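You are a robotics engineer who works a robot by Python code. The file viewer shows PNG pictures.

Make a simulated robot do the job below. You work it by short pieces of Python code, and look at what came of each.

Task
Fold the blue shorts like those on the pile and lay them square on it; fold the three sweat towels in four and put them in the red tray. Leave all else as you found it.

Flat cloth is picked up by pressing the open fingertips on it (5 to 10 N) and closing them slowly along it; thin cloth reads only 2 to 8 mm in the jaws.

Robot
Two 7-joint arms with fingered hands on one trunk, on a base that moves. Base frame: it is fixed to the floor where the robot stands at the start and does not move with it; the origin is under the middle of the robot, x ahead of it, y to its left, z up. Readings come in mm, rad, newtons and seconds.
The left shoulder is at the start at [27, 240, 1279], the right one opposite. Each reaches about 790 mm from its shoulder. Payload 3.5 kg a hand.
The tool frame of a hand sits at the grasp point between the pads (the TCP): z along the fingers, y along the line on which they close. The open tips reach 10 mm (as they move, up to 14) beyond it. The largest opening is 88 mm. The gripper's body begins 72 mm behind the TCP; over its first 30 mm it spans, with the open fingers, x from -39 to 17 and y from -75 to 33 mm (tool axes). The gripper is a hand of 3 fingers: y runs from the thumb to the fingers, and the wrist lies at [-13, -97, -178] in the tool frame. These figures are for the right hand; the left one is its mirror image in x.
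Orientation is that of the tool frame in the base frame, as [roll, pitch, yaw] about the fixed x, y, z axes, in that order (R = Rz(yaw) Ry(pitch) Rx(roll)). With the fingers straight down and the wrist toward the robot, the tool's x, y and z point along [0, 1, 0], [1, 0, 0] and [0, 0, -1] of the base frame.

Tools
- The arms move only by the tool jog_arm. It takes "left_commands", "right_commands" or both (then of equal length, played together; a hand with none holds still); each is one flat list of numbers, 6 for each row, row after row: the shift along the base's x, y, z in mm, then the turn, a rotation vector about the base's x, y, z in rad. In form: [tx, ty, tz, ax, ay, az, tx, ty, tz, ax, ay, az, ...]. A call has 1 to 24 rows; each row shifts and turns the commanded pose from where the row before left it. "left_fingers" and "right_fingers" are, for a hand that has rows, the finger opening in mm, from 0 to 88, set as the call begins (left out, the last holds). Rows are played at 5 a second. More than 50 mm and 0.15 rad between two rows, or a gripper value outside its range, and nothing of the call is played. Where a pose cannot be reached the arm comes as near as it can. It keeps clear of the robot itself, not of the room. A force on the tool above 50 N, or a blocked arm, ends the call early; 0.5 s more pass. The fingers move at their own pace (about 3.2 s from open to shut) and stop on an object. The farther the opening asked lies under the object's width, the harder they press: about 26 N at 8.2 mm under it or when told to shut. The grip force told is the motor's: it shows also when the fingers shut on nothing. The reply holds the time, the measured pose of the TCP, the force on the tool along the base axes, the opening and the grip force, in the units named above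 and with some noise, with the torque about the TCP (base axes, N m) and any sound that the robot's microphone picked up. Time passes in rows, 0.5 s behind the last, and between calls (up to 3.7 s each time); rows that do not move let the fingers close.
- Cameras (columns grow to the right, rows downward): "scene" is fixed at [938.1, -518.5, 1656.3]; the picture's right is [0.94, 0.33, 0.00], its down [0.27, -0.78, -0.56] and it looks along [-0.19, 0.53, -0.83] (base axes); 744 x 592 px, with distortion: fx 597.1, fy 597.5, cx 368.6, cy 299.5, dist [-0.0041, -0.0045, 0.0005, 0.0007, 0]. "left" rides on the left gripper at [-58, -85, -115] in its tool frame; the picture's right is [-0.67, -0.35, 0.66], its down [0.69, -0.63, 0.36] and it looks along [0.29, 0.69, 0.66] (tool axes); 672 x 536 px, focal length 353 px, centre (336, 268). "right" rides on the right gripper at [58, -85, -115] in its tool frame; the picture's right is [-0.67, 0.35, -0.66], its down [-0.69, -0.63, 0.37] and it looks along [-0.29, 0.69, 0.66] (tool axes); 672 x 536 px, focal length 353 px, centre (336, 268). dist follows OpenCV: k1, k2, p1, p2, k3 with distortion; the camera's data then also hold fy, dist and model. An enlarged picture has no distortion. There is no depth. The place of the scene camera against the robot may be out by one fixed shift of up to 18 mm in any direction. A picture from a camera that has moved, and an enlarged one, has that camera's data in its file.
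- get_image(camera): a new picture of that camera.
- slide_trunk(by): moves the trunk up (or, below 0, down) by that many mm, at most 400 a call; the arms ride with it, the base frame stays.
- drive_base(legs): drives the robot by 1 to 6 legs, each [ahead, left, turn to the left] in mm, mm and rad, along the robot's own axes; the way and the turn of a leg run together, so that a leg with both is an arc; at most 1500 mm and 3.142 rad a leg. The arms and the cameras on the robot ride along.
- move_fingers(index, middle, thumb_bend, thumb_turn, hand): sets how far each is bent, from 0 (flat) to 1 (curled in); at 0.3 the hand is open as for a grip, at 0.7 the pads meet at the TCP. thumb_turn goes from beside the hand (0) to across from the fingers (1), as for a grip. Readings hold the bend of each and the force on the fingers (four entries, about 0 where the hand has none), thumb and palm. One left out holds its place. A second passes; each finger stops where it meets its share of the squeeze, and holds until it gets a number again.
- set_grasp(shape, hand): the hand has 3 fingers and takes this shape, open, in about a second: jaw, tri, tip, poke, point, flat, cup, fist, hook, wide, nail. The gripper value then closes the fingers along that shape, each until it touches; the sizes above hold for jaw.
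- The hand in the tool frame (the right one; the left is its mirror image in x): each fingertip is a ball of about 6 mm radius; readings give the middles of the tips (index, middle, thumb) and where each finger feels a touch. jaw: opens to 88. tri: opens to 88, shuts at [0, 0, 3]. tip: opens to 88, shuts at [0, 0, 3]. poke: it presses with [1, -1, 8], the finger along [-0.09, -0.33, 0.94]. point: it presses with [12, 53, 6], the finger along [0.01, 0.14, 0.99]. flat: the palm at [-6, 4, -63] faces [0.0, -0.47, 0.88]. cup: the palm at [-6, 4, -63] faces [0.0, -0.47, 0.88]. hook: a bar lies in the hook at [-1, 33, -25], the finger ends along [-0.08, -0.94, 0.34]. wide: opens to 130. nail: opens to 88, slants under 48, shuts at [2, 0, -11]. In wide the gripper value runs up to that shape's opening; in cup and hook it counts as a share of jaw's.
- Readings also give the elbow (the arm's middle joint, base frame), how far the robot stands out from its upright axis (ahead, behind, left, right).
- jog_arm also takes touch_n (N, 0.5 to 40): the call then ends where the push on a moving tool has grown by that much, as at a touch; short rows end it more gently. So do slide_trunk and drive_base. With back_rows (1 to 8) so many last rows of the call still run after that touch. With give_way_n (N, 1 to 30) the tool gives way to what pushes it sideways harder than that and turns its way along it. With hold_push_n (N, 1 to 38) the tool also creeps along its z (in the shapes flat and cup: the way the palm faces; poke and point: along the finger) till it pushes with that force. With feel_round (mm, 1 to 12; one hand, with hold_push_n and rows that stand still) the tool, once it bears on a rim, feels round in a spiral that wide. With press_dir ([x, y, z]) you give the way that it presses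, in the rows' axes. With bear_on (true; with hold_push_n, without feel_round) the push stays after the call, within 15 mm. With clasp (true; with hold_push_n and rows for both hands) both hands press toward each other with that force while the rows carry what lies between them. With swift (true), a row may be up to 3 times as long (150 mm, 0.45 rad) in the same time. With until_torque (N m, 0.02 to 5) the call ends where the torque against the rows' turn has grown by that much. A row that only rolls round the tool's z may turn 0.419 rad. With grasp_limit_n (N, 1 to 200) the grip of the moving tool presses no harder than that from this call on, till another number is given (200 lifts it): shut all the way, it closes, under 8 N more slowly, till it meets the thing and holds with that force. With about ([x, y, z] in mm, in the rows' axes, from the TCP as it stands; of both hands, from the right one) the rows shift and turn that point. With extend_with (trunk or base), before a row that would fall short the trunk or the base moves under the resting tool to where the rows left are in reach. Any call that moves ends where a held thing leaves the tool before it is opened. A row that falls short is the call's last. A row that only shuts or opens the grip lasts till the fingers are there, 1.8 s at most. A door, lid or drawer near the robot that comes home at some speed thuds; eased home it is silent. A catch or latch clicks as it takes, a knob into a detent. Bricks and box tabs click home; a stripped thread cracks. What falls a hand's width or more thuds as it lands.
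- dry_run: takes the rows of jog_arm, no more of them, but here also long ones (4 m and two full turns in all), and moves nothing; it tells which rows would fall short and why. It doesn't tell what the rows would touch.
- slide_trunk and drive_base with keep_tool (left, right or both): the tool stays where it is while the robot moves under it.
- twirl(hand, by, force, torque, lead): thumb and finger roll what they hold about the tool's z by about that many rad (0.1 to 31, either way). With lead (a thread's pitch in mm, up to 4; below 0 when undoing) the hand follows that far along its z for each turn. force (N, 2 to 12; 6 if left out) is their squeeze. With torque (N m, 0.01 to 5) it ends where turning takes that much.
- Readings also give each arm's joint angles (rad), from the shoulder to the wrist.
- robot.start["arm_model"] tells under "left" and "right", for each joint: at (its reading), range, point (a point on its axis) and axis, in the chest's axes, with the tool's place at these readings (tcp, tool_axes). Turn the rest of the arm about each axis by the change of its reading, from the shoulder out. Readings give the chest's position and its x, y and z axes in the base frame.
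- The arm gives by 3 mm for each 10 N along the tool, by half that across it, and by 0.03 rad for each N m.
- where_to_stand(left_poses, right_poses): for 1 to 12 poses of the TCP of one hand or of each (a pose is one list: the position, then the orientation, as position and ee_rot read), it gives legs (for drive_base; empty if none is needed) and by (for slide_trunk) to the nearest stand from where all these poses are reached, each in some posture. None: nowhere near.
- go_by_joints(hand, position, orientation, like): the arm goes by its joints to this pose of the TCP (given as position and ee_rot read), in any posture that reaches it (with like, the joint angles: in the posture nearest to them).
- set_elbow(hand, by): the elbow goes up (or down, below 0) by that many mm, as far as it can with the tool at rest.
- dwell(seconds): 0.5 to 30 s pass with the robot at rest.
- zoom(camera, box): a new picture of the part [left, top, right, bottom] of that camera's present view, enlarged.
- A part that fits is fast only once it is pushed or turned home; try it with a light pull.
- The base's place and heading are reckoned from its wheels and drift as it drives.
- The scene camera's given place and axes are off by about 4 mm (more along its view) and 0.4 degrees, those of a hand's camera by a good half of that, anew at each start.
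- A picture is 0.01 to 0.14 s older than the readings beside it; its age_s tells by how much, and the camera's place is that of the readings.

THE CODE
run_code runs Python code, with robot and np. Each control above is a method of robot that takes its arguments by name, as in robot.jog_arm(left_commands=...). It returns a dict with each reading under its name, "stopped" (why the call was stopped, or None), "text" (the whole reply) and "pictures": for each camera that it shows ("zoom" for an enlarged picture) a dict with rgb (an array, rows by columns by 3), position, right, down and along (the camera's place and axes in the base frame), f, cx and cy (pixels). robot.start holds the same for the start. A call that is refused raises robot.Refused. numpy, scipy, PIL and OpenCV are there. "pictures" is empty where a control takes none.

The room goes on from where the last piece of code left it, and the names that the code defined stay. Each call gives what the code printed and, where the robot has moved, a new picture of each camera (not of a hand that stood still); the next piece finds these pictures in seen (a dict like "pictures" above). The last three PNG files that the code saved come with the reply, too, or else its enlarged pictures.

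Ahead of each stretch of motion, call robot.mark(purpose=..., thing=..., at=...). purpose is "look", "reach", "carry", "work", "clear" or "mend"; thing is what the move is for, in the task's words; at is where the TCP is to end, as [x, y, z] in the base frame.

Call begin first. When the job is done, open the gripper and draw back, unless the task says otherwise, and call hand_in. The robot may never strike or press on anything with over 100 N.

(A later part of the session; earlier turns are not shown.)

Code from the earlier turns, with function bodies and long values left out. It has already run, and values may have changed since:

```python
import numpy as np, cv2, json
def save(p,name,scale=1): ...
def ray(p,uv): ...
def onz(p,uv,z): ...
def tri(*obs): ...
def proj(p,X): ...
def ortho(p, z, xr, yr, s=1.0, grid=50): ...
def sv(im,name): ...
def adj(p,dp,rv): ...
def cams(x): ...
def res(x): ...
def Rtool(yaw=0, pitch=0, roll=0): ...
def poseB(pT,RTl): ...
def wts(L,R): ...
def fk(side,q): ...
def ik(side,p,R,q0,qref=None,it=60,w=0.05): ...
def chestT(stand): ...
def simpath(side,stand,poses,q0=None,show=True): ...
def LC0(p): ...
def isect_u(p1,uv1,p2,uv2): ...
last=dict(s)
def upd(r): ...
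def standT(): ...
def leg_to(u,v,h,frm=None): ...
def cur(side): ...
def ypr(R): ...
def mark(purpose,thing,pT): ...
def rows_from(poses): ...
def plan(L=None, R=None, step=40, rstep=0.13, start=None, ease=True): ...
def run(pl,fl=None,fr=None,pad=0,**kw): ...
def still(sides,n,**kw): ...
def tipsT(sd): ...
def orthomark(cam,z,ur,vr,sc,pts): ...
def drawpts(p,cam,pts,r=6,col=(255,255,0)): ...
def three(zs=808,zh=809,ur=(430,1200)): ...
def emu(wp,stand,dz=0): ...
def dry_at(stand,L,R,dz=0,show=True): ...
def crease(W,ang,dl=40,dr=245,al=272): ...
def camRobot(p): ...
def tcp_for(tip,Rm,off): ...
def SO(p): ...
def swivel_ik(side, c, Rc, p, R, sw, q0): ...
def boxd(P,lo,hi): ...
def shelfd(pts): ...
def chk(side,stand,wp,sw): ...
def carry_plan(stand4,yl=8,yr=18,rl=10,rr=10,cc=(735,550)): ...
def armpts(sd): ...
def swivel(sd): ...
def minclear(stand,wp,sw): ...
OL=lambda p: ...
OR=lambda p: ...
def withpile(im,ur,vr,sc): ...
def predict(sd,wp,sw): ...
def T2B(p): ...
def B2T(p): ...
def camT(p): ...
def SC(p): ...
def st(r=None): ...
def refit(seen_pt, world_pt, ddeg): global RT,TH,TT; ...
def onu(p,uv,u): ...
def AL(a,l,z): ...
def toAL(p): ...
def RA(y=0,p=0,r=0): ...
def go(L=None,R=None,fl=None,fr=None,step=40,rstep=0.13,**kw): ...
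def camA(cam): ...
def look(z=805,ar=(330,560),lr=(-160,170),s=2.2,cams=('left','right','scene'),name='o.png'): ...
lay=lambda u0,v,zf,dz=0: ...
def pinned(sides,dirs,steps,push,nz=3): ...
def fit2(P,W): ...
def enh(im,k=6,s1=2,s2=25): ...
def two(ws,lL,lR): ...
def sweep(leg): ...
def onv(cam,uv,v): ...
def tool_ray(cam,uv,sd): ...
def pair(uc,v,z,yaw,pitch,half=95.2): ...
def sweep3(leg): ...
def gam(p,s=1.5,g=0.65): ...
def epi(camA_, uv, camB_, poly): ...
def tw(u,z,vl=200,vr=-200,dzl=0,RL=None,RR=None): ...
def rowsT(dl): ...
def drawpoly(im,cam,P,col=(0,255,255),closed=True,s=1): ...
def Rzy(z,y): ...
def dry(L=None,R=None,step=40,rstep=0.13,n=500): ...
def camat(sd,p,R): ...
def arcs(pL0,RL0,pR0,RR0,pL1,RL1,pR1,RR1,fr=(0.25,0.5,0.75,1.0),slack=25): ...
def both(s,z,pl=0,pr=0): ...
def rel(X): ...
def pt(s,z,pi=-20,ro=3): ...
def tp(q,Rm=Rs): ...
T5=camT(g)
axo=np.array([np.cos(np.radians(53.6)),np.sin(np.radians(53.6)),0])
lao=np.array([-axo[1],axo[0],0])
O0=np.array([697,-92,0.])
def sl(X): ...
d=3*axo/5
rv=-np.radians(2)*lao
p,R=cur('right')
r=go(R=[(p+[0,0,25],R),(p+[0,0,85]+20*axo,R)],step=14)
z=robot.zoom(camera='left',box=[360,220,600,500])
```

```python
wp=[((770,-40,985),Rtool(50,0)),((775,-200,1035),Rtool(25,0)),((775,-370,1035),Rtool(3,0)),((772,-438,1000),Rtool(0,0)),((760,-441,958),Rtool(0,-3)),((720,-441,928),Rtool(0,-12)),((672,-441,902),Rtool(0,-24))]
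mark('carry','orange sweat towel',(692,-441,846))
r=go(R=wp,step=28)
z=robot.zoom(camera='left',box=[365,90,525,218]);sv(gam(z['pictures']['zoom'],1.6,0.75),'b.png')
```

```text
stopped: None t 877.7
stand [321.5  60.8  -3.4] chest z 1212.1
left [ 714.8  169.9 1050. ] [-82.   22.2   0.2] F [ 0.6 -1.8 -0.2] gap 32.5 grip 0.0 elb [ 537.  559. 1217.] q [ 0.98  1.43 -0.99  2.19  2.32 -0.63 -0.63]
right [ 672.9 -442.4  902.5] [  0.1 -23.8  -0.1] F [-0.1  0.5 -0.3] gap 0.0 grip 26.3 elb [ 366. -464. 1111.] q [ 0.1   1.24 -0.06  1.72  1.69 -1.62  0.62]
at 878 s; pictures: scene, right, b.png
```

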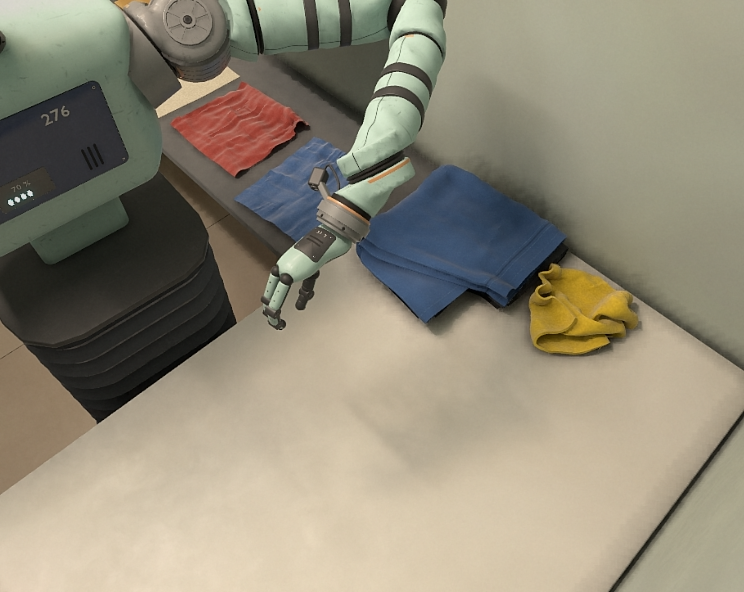

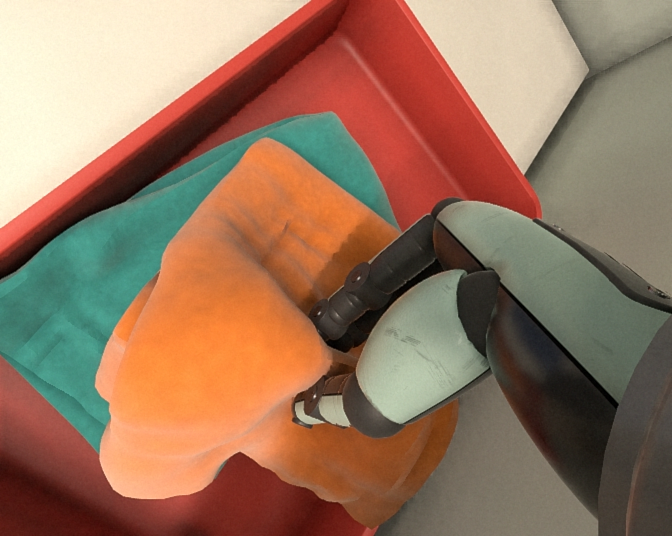

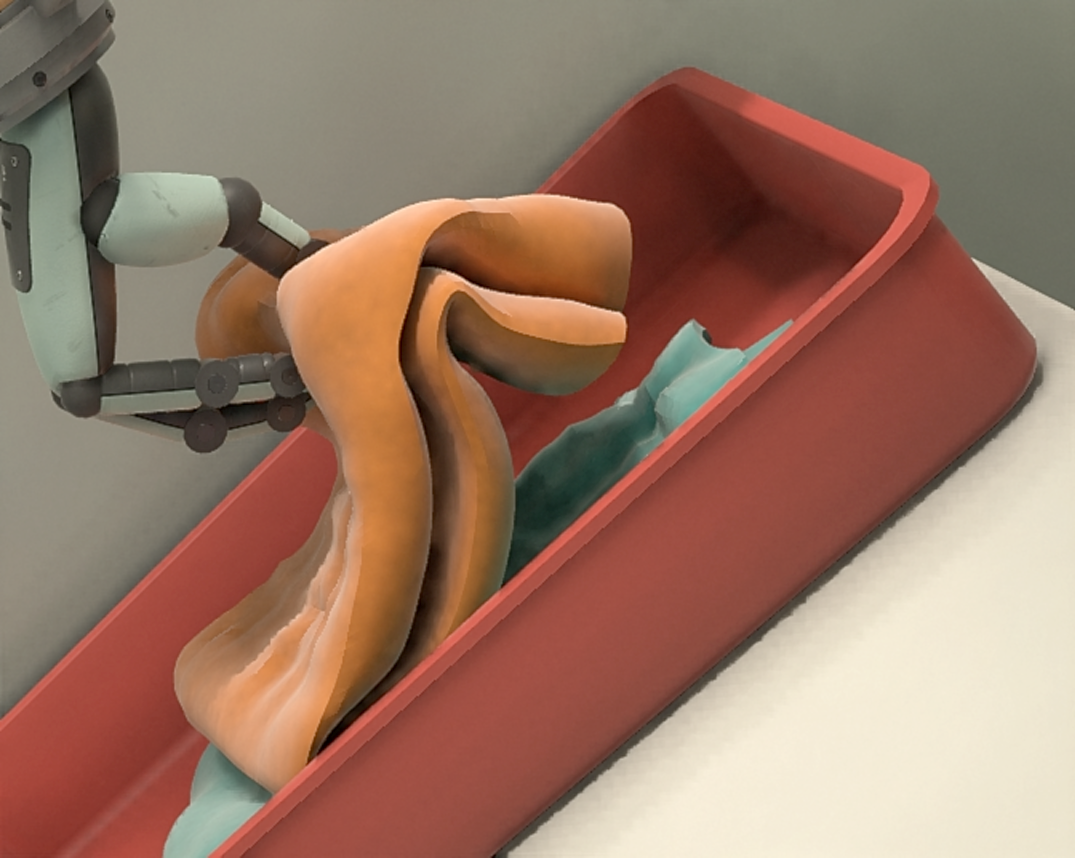

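```python
r=go(R=[((668,-441,880),Rtool(0,-26)),((672,-441,862),Rtool(0,-22)),((678,-441,847),Rtool(0,-10))],step=12,rstep=0.08)
z=robot.zoom(camera='left',box=[365,90,525,218]);sv(gam(z['pictures']['zoom'],1.6,0.75),'b.png');print(tipsT('right').round())
```

```text
stopped: None t 879.8
stand [321.4  60.7  -3.4] chest z 1212.4
left [ 714.7  170.7 1049.7] [-82.   22.2   0.2] F [ 0.1 -2.  -0.2] gap 32.5 grip 0.1 elb [ 537.  559. 1216.] q [ 0.98  1.42 -0.99  2.18  2.32 -0.63 -0.63]
right [ 676.8 -441.3  849.2] [ -0.1 -10.7  -0.1] F [-3.3  0.8  7.6] gap 0.0 grip 26.0 elb [ 327. -440. 1059.] q [-0.07  1.04  0.06  1.74  1.38 -1.31  0.41]
[[ 673. -436.  849.]
 [ 678. -451.  844.]
 [ 653. -452.  852.]]
at 880 s; pictures: scene, right, b.png
```

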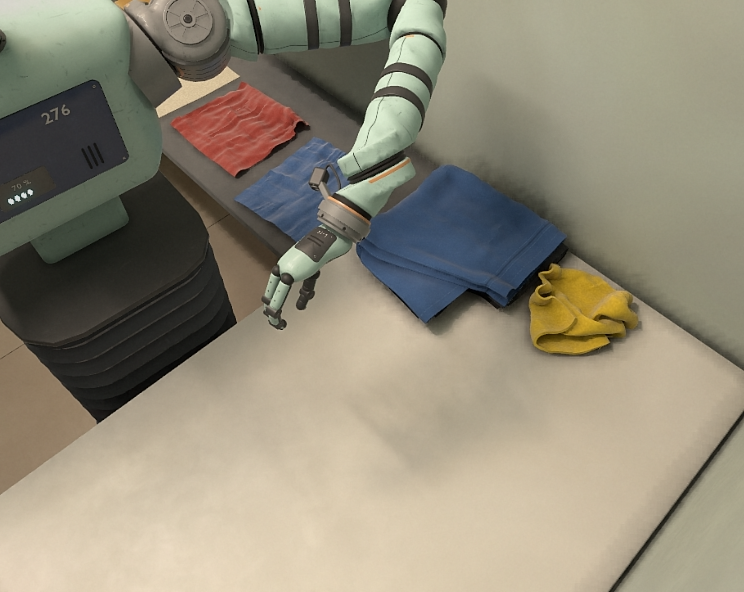

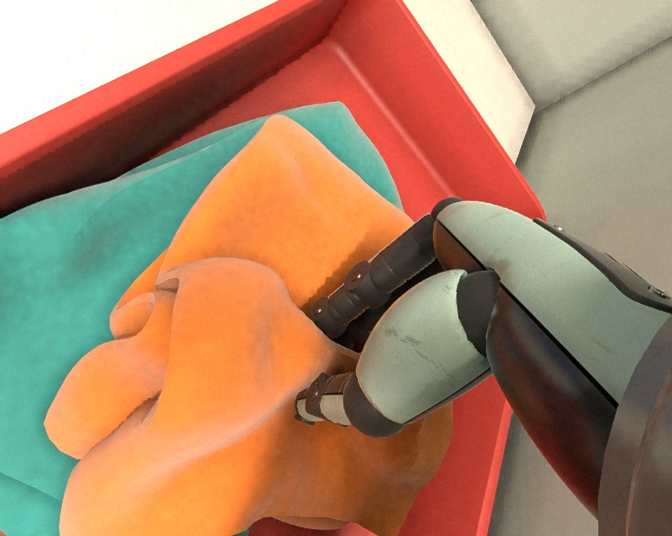

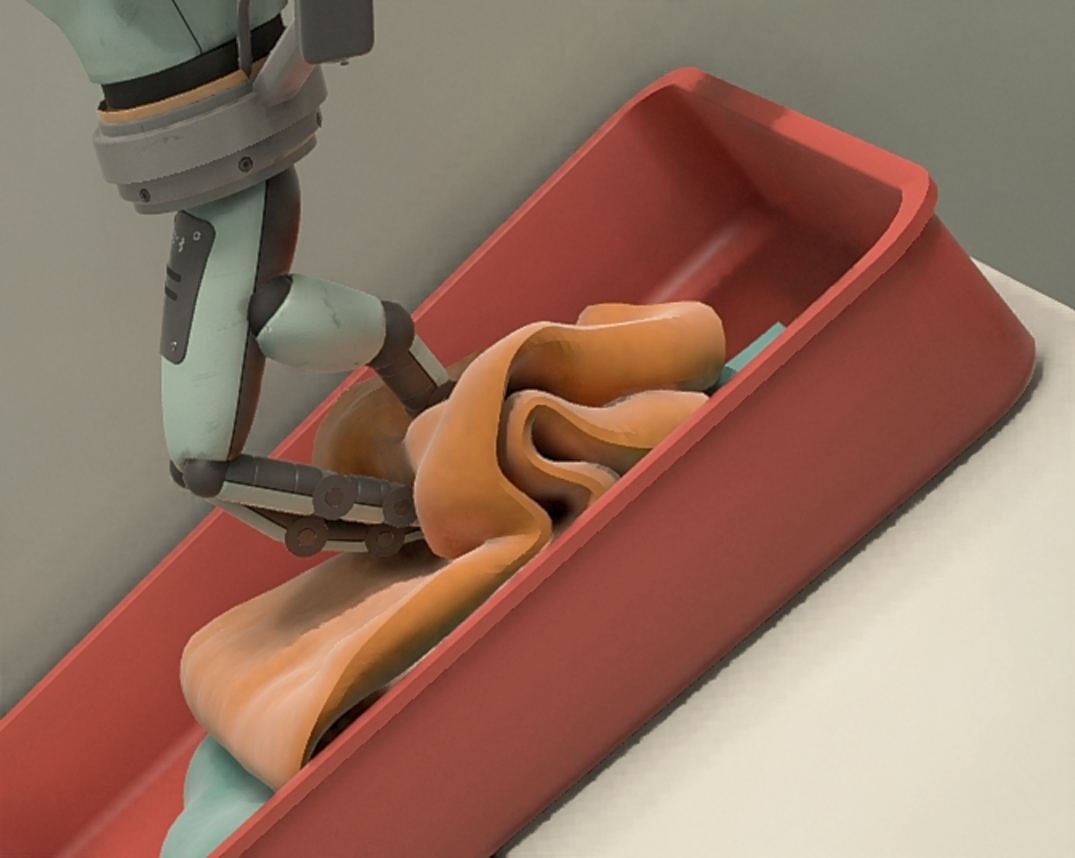

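```python
r=go(R=[((668,-441,860),Rtool(0,-4)),((652,-441,858),Rtool(0,2)),((652,-441,847),Rtool(0,2))],step=9,rstep=0.08)
z=robot.zoom(camera='left',box=[365,90,525,218]);sv(gam(z['pictures']['zoom'],1.6,0.75),'a.png')
mark('clear','orange sweat towel',(670,-430,950))
r=upd(robot.jog_arm(right_commands=rowsT([[1.2,0,-0.3,0,0,0]]*12),right_fingers=64));st(r)
z=robot.zoom(camera='left',box=[365,90,525,218]);sv(gam(z['pictures']['zoom'],1.6,0.75),'b.png');print(tipsT('right').round())
```

```text
stopped: None t 881.4
stand [321.5  60.8  -3.4] chest z 1212.5
left [ 714.8  170.5 1049.8] [-82.   22.2   0.2] F [-0.5 -1.7 -1. ] gap 32.5 grip 0.1 elb [ 537.  558. 1217.] q [ 0.98  1.42 -0.99  2.19  2.32 -0.63 -0.63]
right [ 652.6 -440.5  846.6] [-0.2  2.4 -0. ] F [-0.9 -0.4  5.1] gap 0.0 grip 26.3 elb [ 263. -417. 1040.] q [-0.3   0.92  0.23  1.87  1.26 -1.03  0.22]
stopped: None t 884.3
stand [321.4  60.7  -3.4] chest z 1212.4
left [ 714.6  170.5 1049.8] [-82.   22.2   0.2] F [-0.5 -2.1 -0.3] gap 32.5 grip 0.0 elb [ 537.  559. 1217.] q [ 0.98  1.42 -0.99  2.19  2.32 -0.63 -0.63]
right [ 666.2 -439.8  841.8] [-0.2  2.5  0.2] F [-3.   0.9  4.4] gap 54.2 grip 0.9 elb [ 276. -417. 1035.] q [-0.25  0.91  0.2   1.83  1.25 -1.02  0.22]
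[[ 696. -435.  840.]
 [ 700. -449.  841.]
 [ 630. -439.  838.]]
at 884 s; pictures: scene, right, a.png, b.png
```

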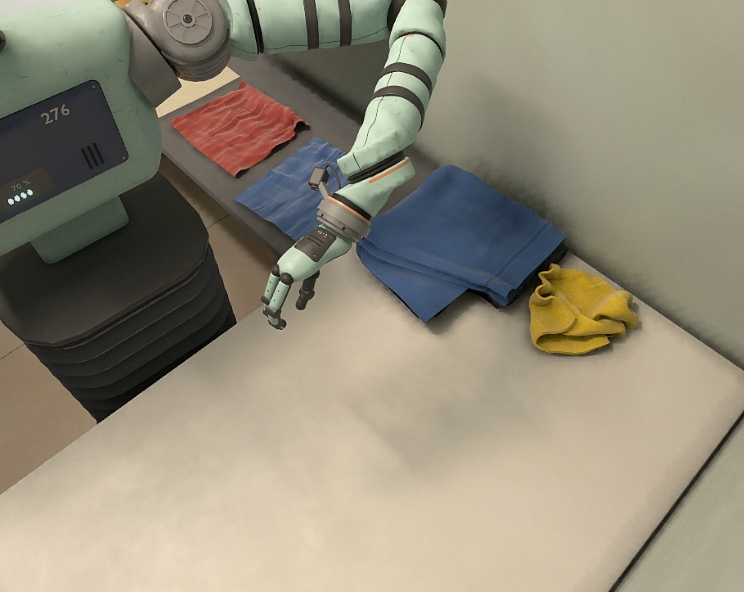

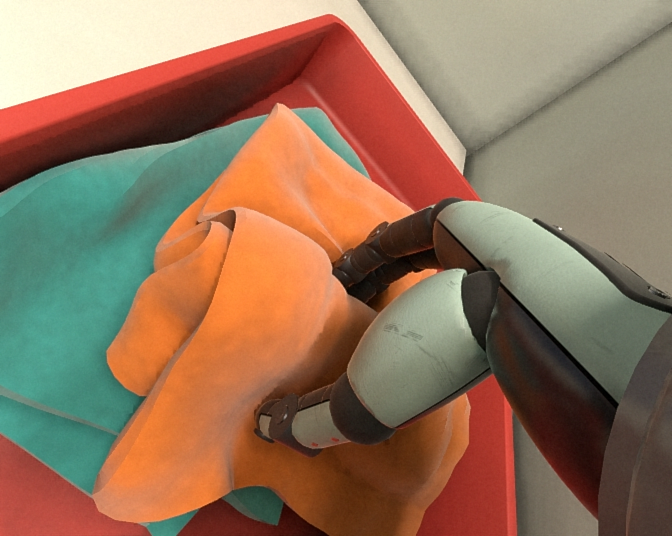

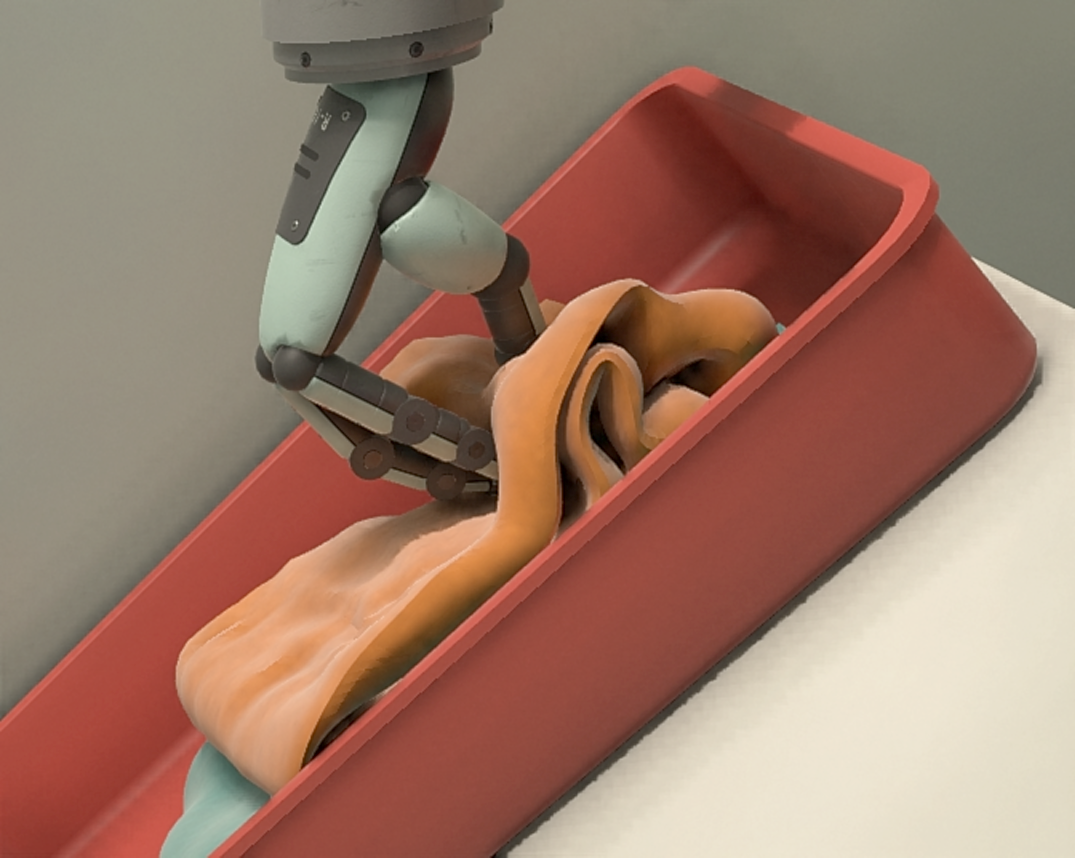

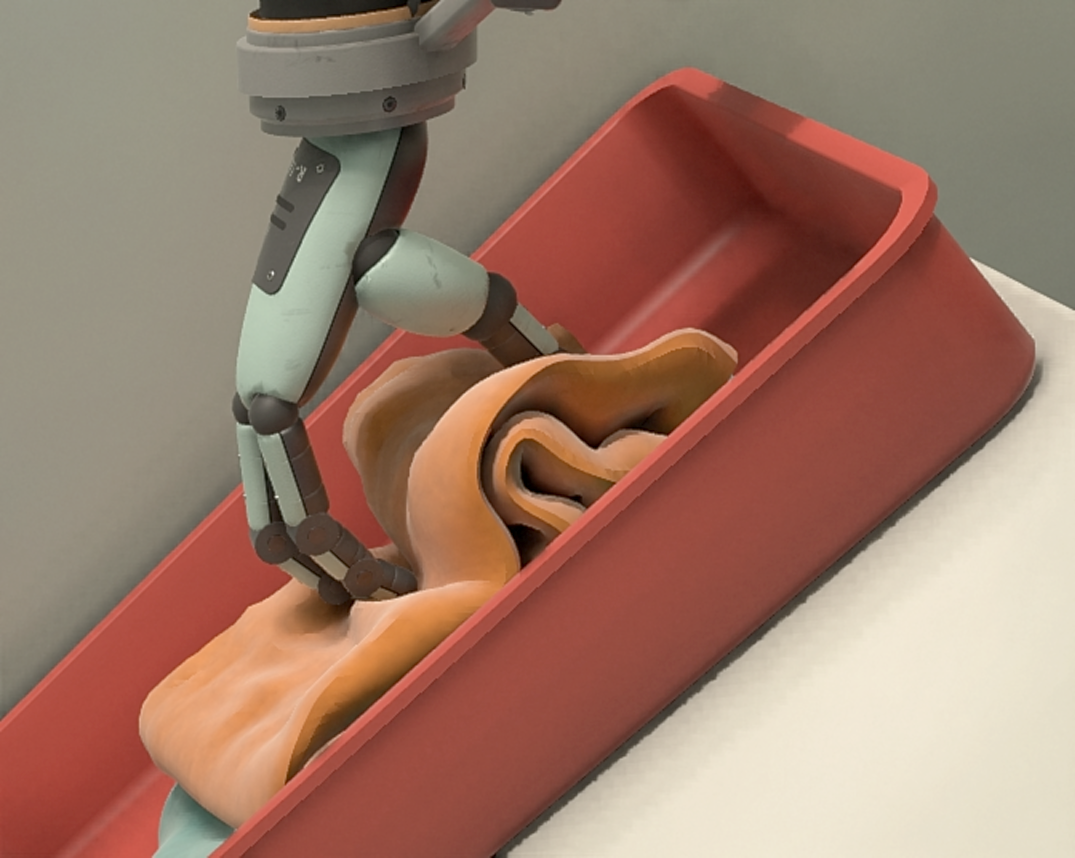

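```python
r=go(R=[((667,-440,885),Rtool(0,-3)),((690,-450,950),Rtool(0,-18))],step=25)
g=robot.get_image(camera='right')['pictures']['right'];T6=camT(g);sv(ortho(T6,838,(540,880),(-570,-310),2.6),'a.png')
z=robot.zoom(camera='left',box=[365,90,525,218]);Lz=camT(z['pictures']['zoom']);sv(gam(z['pictures']['zoom'],1.6,0.75),'b.png')
```

```text
stopped: None t 886.8
stand [321.5  60.8  -3.4] chest z 1212.5
left [ 714.7  170.  1050. ] [-82.   22.2   0.2] F [-0.3 -0.9 -0.5] gap 32.5 grip 0.1 elb [ 537.  559. 1217.] q [ 0.98  1.43 -0.99  2.19  2.32 -0.63 -0.63]
right [ 691.2 -448.7  948.8] [  0.1 -17.9  -0. ] F [-0.5  1.4 -0.7] gap 61.2 grip 0.0 elb [ 365. -473. 1139.] q [ 0.09  1.33  0.    1.75  1.74 -1.55  0.6 ]
at 887 s; pictures: scene, right, a.png, b.png
```

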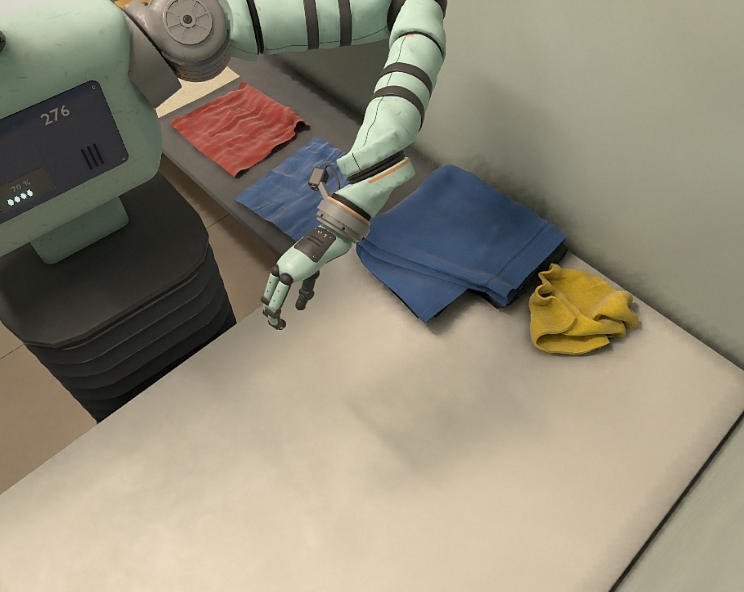

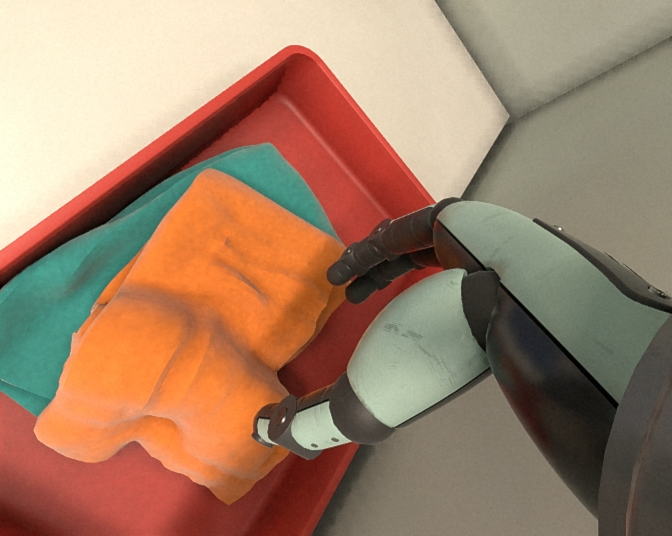

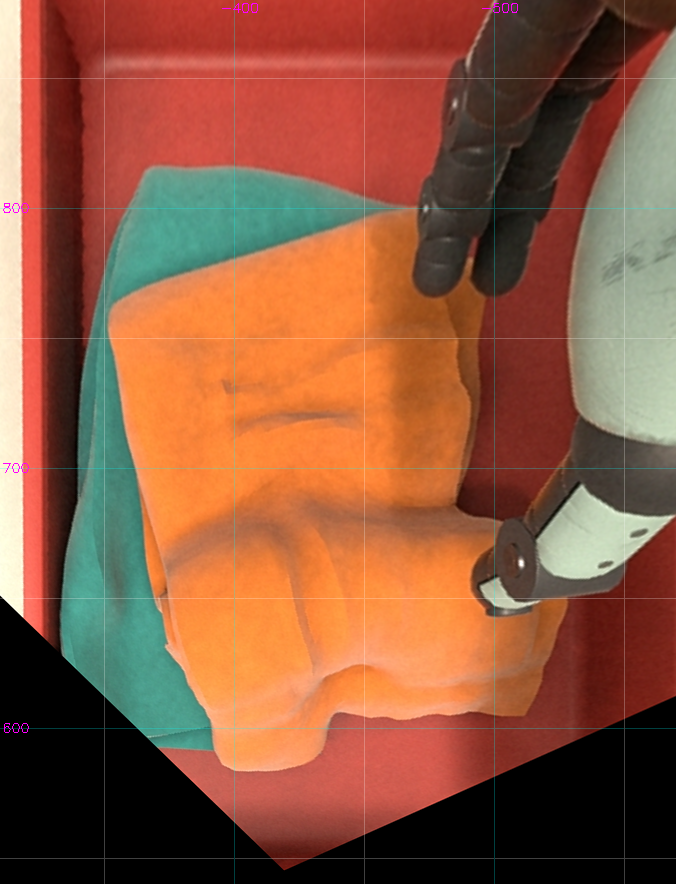

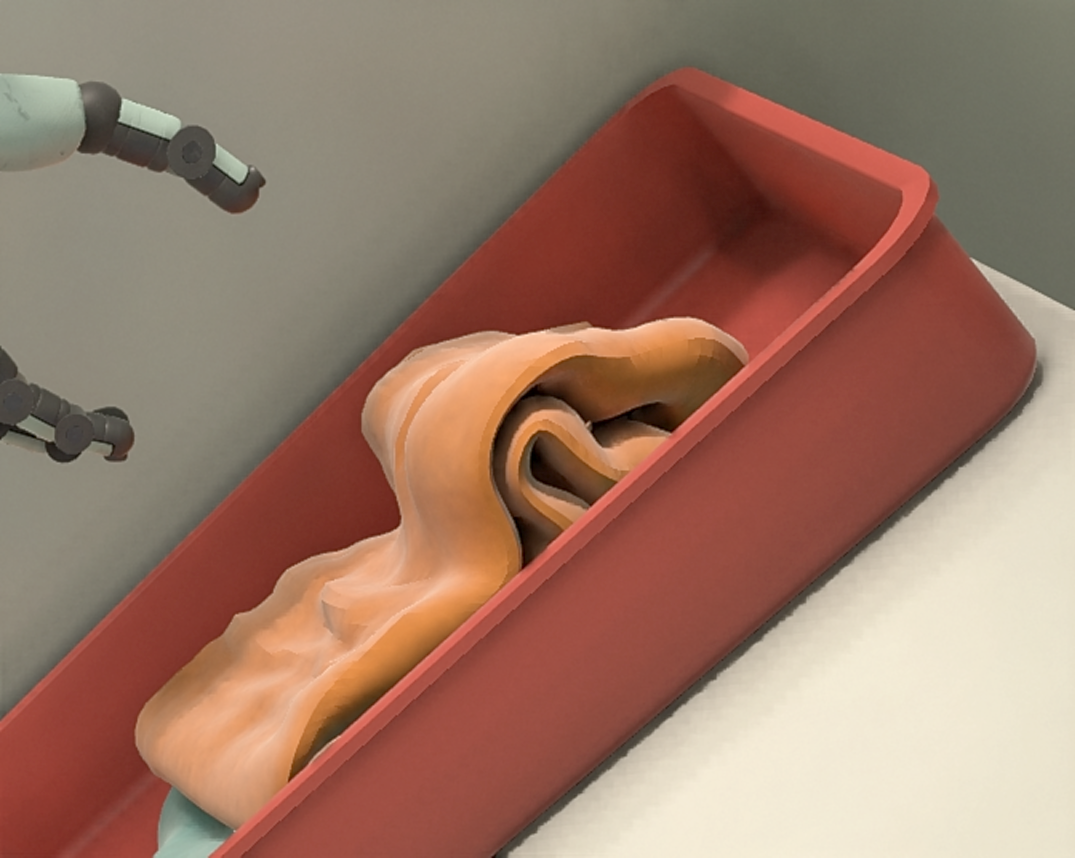

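```python
kb=1.6
print(tri((T6,(203,173)),(Lz,(290/kb,782/kb))))
sil=np.array([(300,790),(235,828),(190,795),(150,768),(136,738),(142,712)])/kb
for px in [(230,176),(270,199),(310,222),(340,241)]:
    print(px,[onz(T6,px,zz).round() for zz in (830,840,850)])
for px in [(235,828),(190,795),(150,768)]: print('L',px,[onv(Lz,(px[0]/kb,px[1]/kb),vv).round() for vv in (-370,-410,-450,-480)])
print('teal fold',tri((T6,(272,143)),(T5,(368,139))))
print('hump',[onv(Lz,(540/kb,362/kb),vv).round() for vv in (-380,-400)])
```

```text
(array([ 749.9, -355.2,  852.3]), [0.1, 0.1])
(230, 176) [array([ 774., -365.,  830.]), array([ 769., -366.,  840.]), array([ 764., -367.,  850.])]
(270, 199) [array([ 785., -398.,  830.]), array([ 779., -398.,  840.]), array([ 774., -397.,  850.])]
(310, 222) [array([ 797., -434.,  830.]), array([ 791., -432.,  840.]), array([ 785., -431.,  850.])]
(340, 241) [array([ 805., -465.,  830.]), array([ 799., -462.,  840.]), array([ 793., -459.,  850.])]
L (235, 828) [array([ 773., -370.,  847.]), array([ 781., -410.,  830.]), array([ 790., -450.,  813.]), array([ 796., -480.,  800.])]
L (190, 795) [array([ 775., -370.,  865.]), array([ 783., -410.,  849.]), array([ 792., -450.,  833.]), array([ 798., -480.,  821.])]
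L (150, 768) [array([ 777., -370.,  879.]), array([ 786., -410.,  864.]), array([ 794., -450.,  849.]), array([ 801., -480.,  838.])]
teal fold (array([ 828.2, -372.8,  818.5]), [6.3, 6.3])
hump [array([ 628., -380.,  883.]), array([ 628., -400.,  876.])]
at 887 s; pictures: none, as the robot has not moved
```

```python
Rp=Rtool(15,-11);gp=np.array([772,-417,844.])
mark('mend','orange sweat towel',gp)
r=go(R=[(gp+[0,0,40],Rp),(gp,Rp)],step=20,fr=42);print(tipsT('right').round())
r=still(['right'],9,right_fingers=0,grasp_limit_n=200);st(r);print(last['right_fingertips'])
z=robot.zoom(camera='left',box=[365,90,525,218]);sv(gam(z['pictures']['zoom'],1.6,0.75),'b.png')
```

```text
stopped: None t 889.0
stand [321.5  60.8  -3.4] chest z 1212.5
left [ 714.9  170.1 1050. ] [-82.   22.2   0.2] F [-0.7 -0.7 -0.9] gap 32.5 grip 0.2 elb [ 537.  559. 1217.] q [ 0.98  1.43 -0.99  2.19  2.32 -0.63 -0.63]
right [ 771.4 -416.6  843.5] [ 14.9 -11.    0.2] F [-0.6  0.8  0.4] gap 41.8 grip 0.1 elb [ 427. -423. 1049.] q [ 0.33  0.96 -0.16  1.42  1.49 -1.36  0.11]
[[ 795. -405.  835.]
 [ 799. -419.  836.]
 [ 745. -424.  847.]]
stopped: None t 893.2
stand [321.5  60.8  -3.4] chest z 1212.5
left [ 714.8  170.3 1050. ] [-82.   22.2   0.2] F [-0.6 -0.8 -0.8] gap 32.5 grip 0.1 elb [ 537.  559. 1217.] q [ 0.98  1.43 -0.99  2.19  2.32 -0.63 -0.63]
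right [ 771.3 -416.5  844.4] [ 14.9 -11.1   0.2] F [-1.2  1.2  2.1] gap 0.0 grip 26.2 elb [ 427. -423. 1050.] q [ 0.33  0.96 -0.17  1.42  1.49 -1.36  0.11]
[[5.1, 2.6, 3.8], [-8.1, 3.9, 5.6], [0.8, -11.7, 3.9]]
at 893 s; pictures: scene, right, b.png
```

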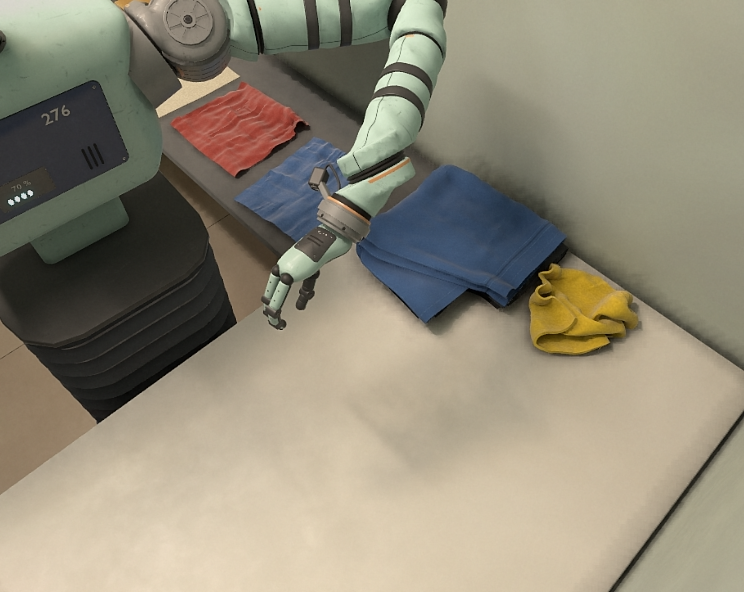

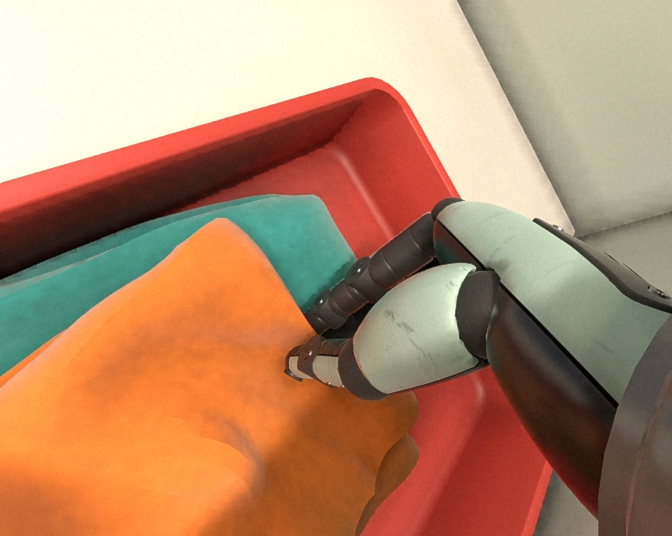

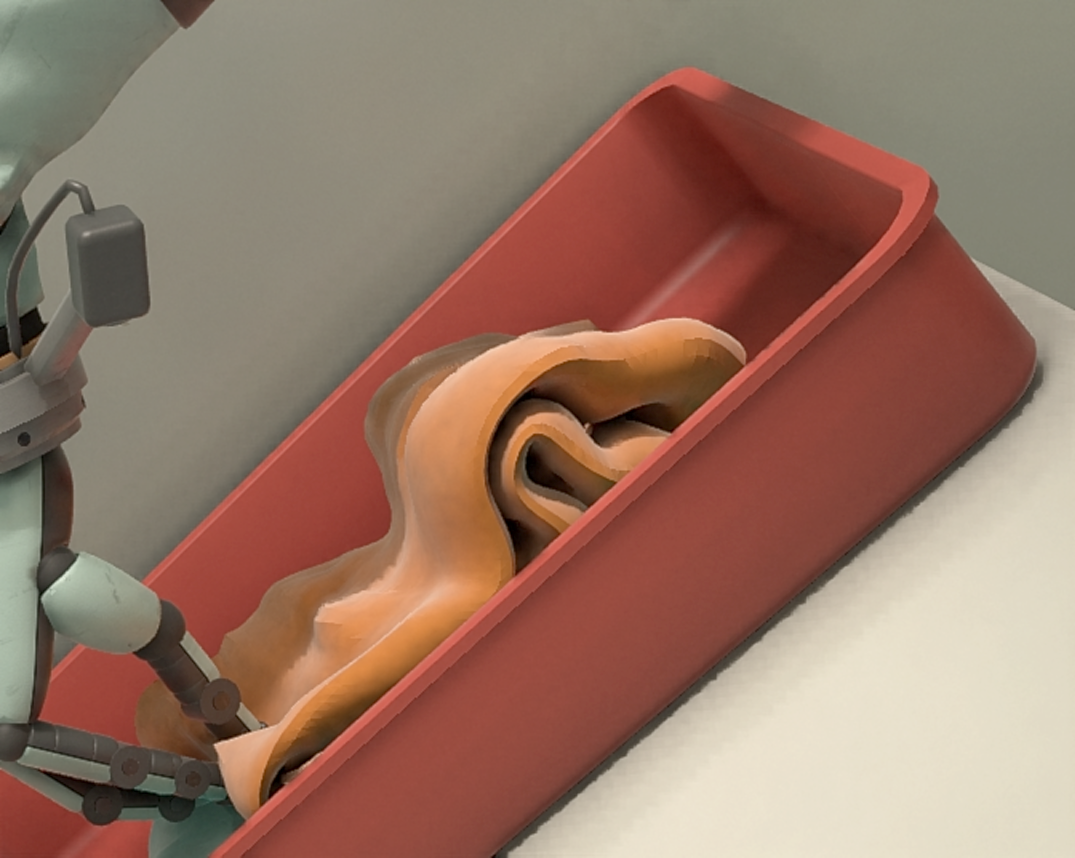

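```python
mark('mend','orange sweat towel',(828,-430,846))
r=go(R=[((782,-418,866),Rtool(12,-16)),((808,-425,872),Rtool(6,-20)),((826,-430,866),Rtool(2,-22))],step=10,rstep=0.08)
z=robot.zoom(camera='left',box=[345,100,525,244]);sv(gam(z['pictures']['zoom'],1.6,0.75),'b.png')
```

```text
stopped: None t 895.4
stand [321.5  60.8  -3.4] chest z 1212.5
left [ 714.9  170.1 1050. ] [-82.   22.2   0.2] F [-0.8 -0.6 -0.9] gap 32.5 grip 0.0 elb [ 536.  560. 1218.] q [ 0.98  1.43 -0.99  2.19  2.32 -0.63 -0.63]
right [ 826.5 -430.2  865.7] [  2.  -21.9   0.2] F [-0.8  1.5  1. ] gap 0.0 grip 25.8 elb [ 518. -396. 1079.] q [ 0.7   0.9  -0.33  1.04  1.47 -1.58  0.35]
at 896 s; pictures: scene, right, b.png
```

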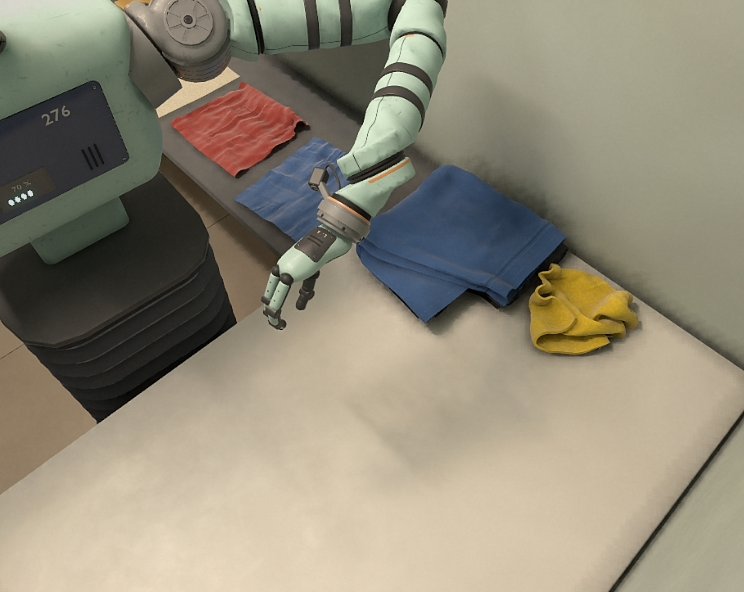

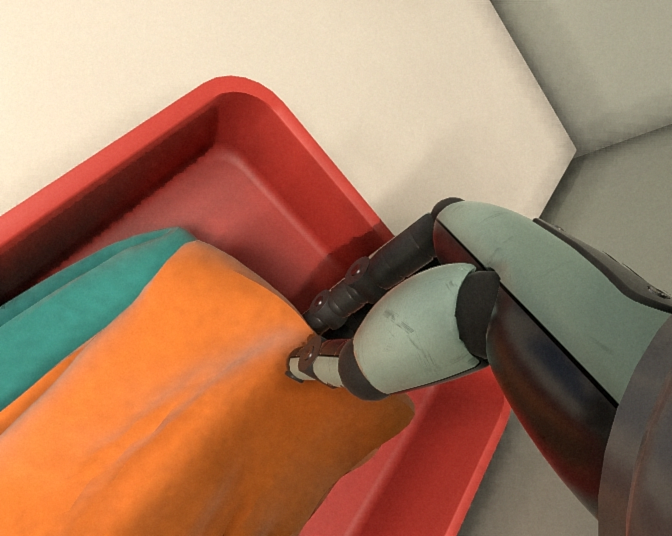

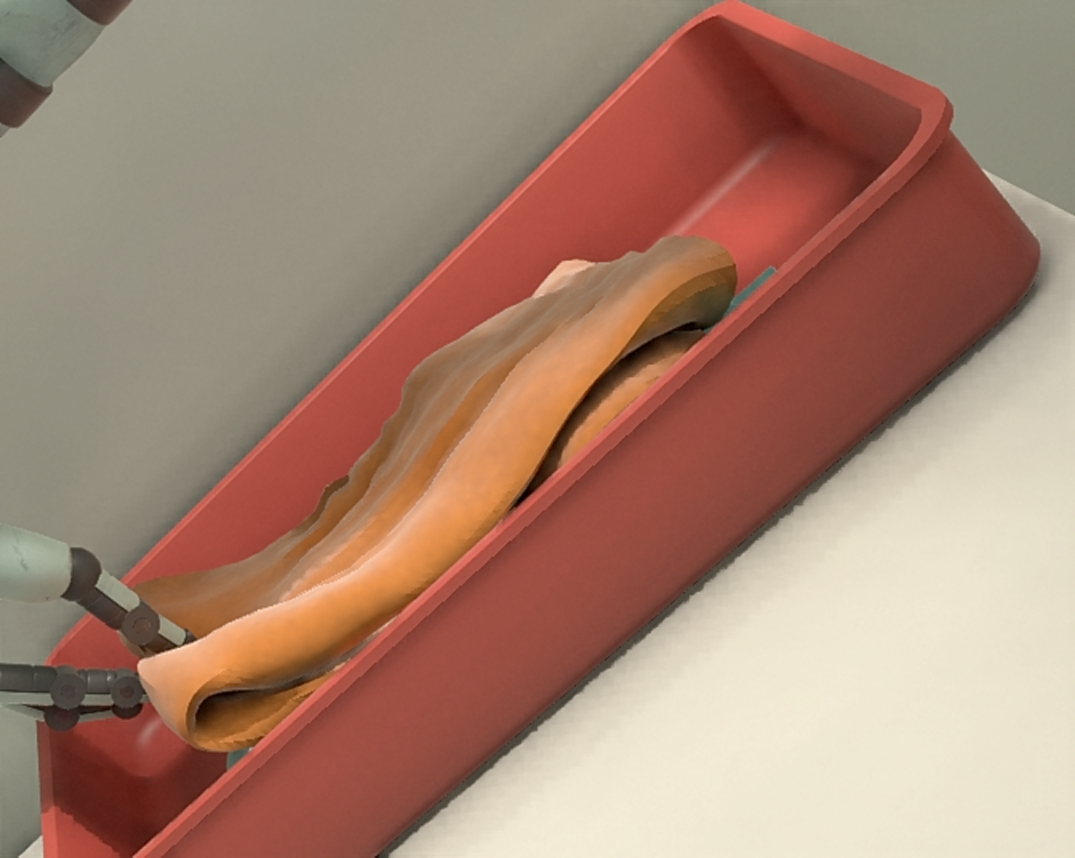

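```python
r=go(R=[((832,-431,846),Rtool(2,-12))],step=8,rstep=0.08)
mark('clear','orange sweat towel',(700,-420,975))
r=still(['right'],5,right_fingers=26);st(r)
r=go(R=[((834,-431,880),Rtool(2,-12)),((790,-430,940),Rtool(1,-16)),((680,-425,980),Rtool(0,-20))],step=28)
g=robot.get_image(camera='right')['pictures']['right'];T7=camT(g);sv(ortho(T7,838,(540,880),(-570,-310),2.6),'a.png')
z=robot.zoom(camera='left',box=[345,100,525,244]);sv(gam(z['pictures']['zoom'],1.6,0.75),'b.png')
```

```text
stopped: None t 897.0
stand [321.5  60.8  -3.4] chest z 1212.5
left [ 714.7  170.3 1050. ] [-82.   22.2   0.2] F [-0.8 -0.7 -0.8] gap 32.5 grip 0.2 elb [ 537.  559. 1217.] q [ 0.98  1.43 -0.99  2.19  2.32 -0.63 -0.63]
right [ 831.9 -431.2  845.9] [  2.  -12.1  -0.2] F [-1.   1.1  0.2] gap 0.0 grip 25.8 elb [ 489. -402. 1060.] q [ 0.57  0.9  -0.27  1.14  1.37 -1.34  0.26]
stopped: None t 898.9
stand [321.5  60.8  -3.4] chest z 1212.5
left [ 714.9  170.1 1049.9] [-82.   22.2   0.2] F [-0.8 -0.7 -0.8] gap 32.5 grip 0.1 elb [ 537.  559. 1218.] q [ 0.98  1.43 -0.99  2.19  2.32 -0.63 -0.63]
right [ 832.  -431.4  845.7] [  2.  -12.1  -0.2] F [-0.3  1.1 -0.2] gap 26.4 grip 0.1 elb [ 489. -401. 1060.] q [ 0.57  0.9  -0.27  1.14  1.37 -1.34  0.26]
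stopped: None t 901.4
stand [321.5  60.8  -3.4] chest z 1212.7
left [ 715.   170.  1049.9] [-82.   22.2   0.2] F [-0.6 -0.8 -0.2] gap 32.5 grip 0.0 elb [ 537.  559. 1217.] q [ 0.98  1.42 -0.99  2.19  2.32 -0.63 -0.63]
right [ 680.  -424.8  980. ] [  0.2 -19.6  -0. ] F [-0.6  0.8  0.7] gap 26.4 grip 0.0 elb [ 363. -477. 1160.] q [ 0.09  1.4   0.04  1.86  1.83 -1.63  0.73]
at 901 s; pictures: scene, right, a.png, b.png
```

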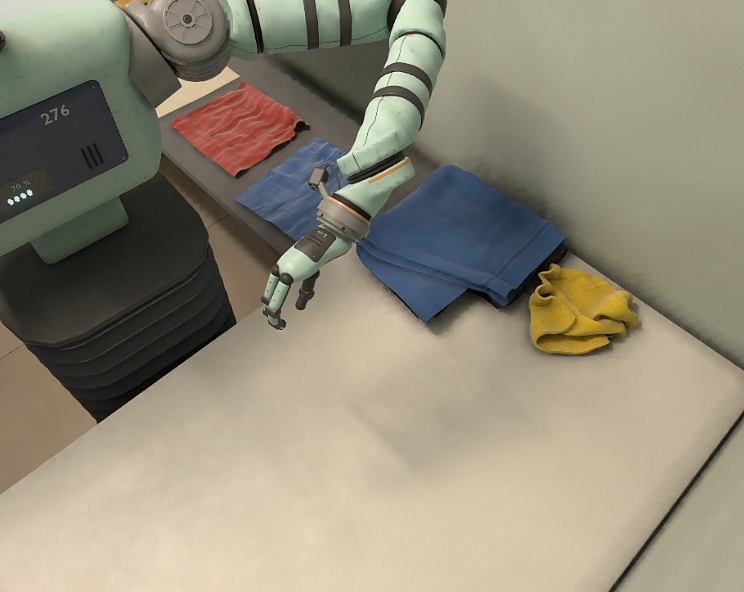

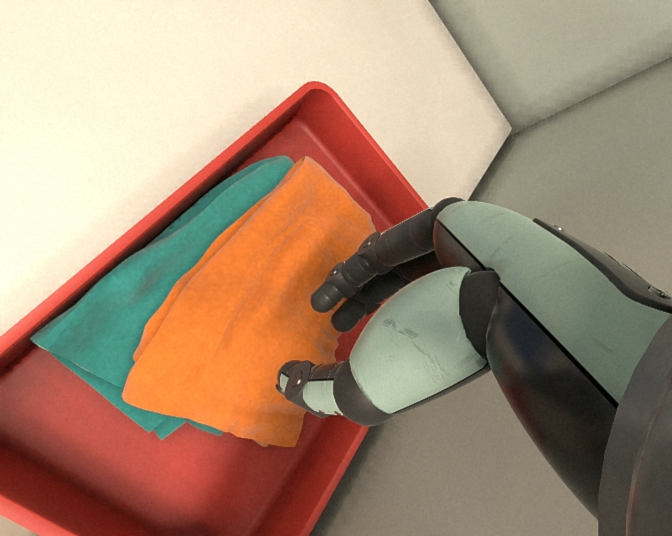

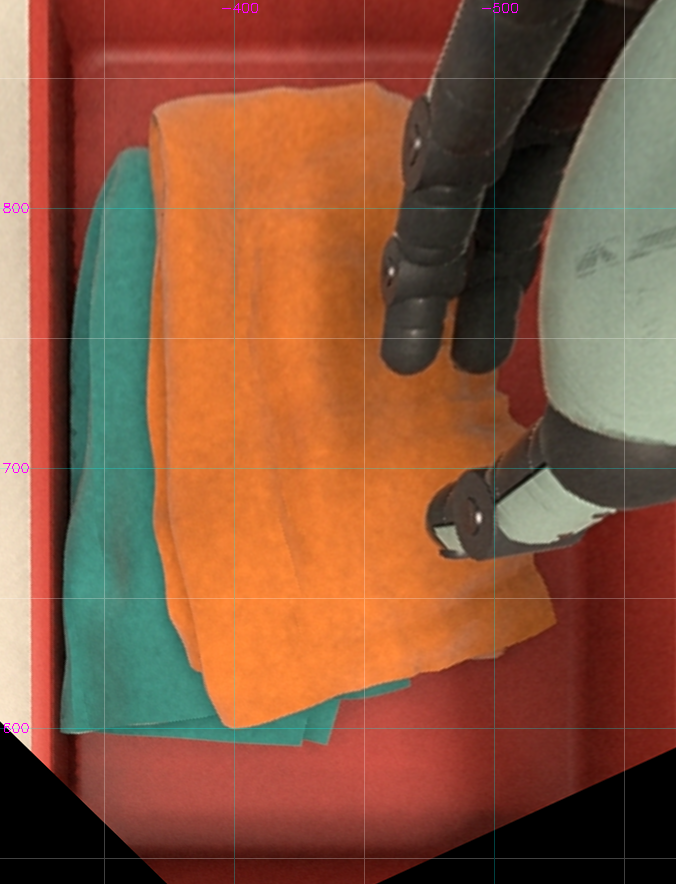

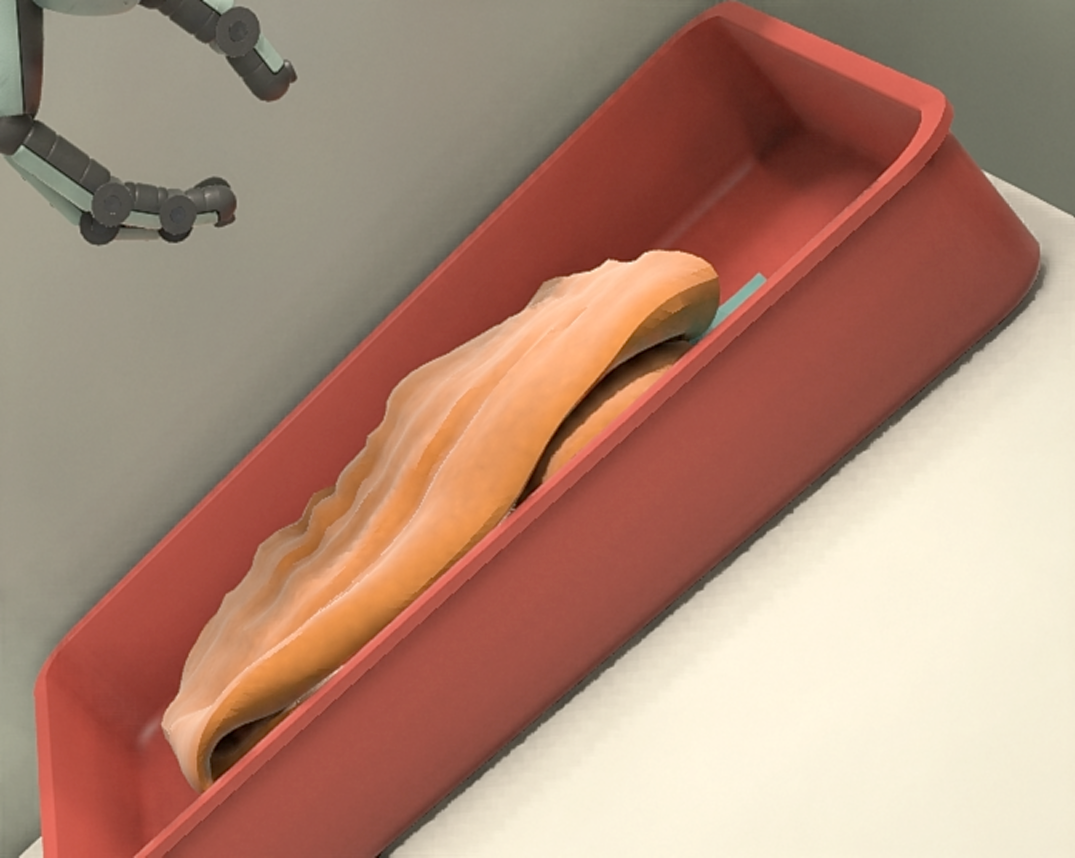

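```python
Lz=camT(z['pictures']['zoom']);kb=1.6
print([onv(Lz,(a/kb,b/kb),-385).round() for a,b in [(690,255),(600,305),(500,390),(420,500),(300,630),(200,725)]])
z=robot.zoom(camera='scene',box=[510,250,660,370]);Y0=SC(z['pictures']['zoom']);sv(gam(z['pictures']['zoom'],1.6,0.8),'a.png')
```

```text
[array([ 608., -385.,  863.]), array([ 636., -385.,  871.]), array([ 674., -385.,  873.]), array([ 715., -385.,  865.]), array([ 772., -385.,  860.]), array([ 819., -385.,  860.])]
at 901 s; pictures: a.png
```

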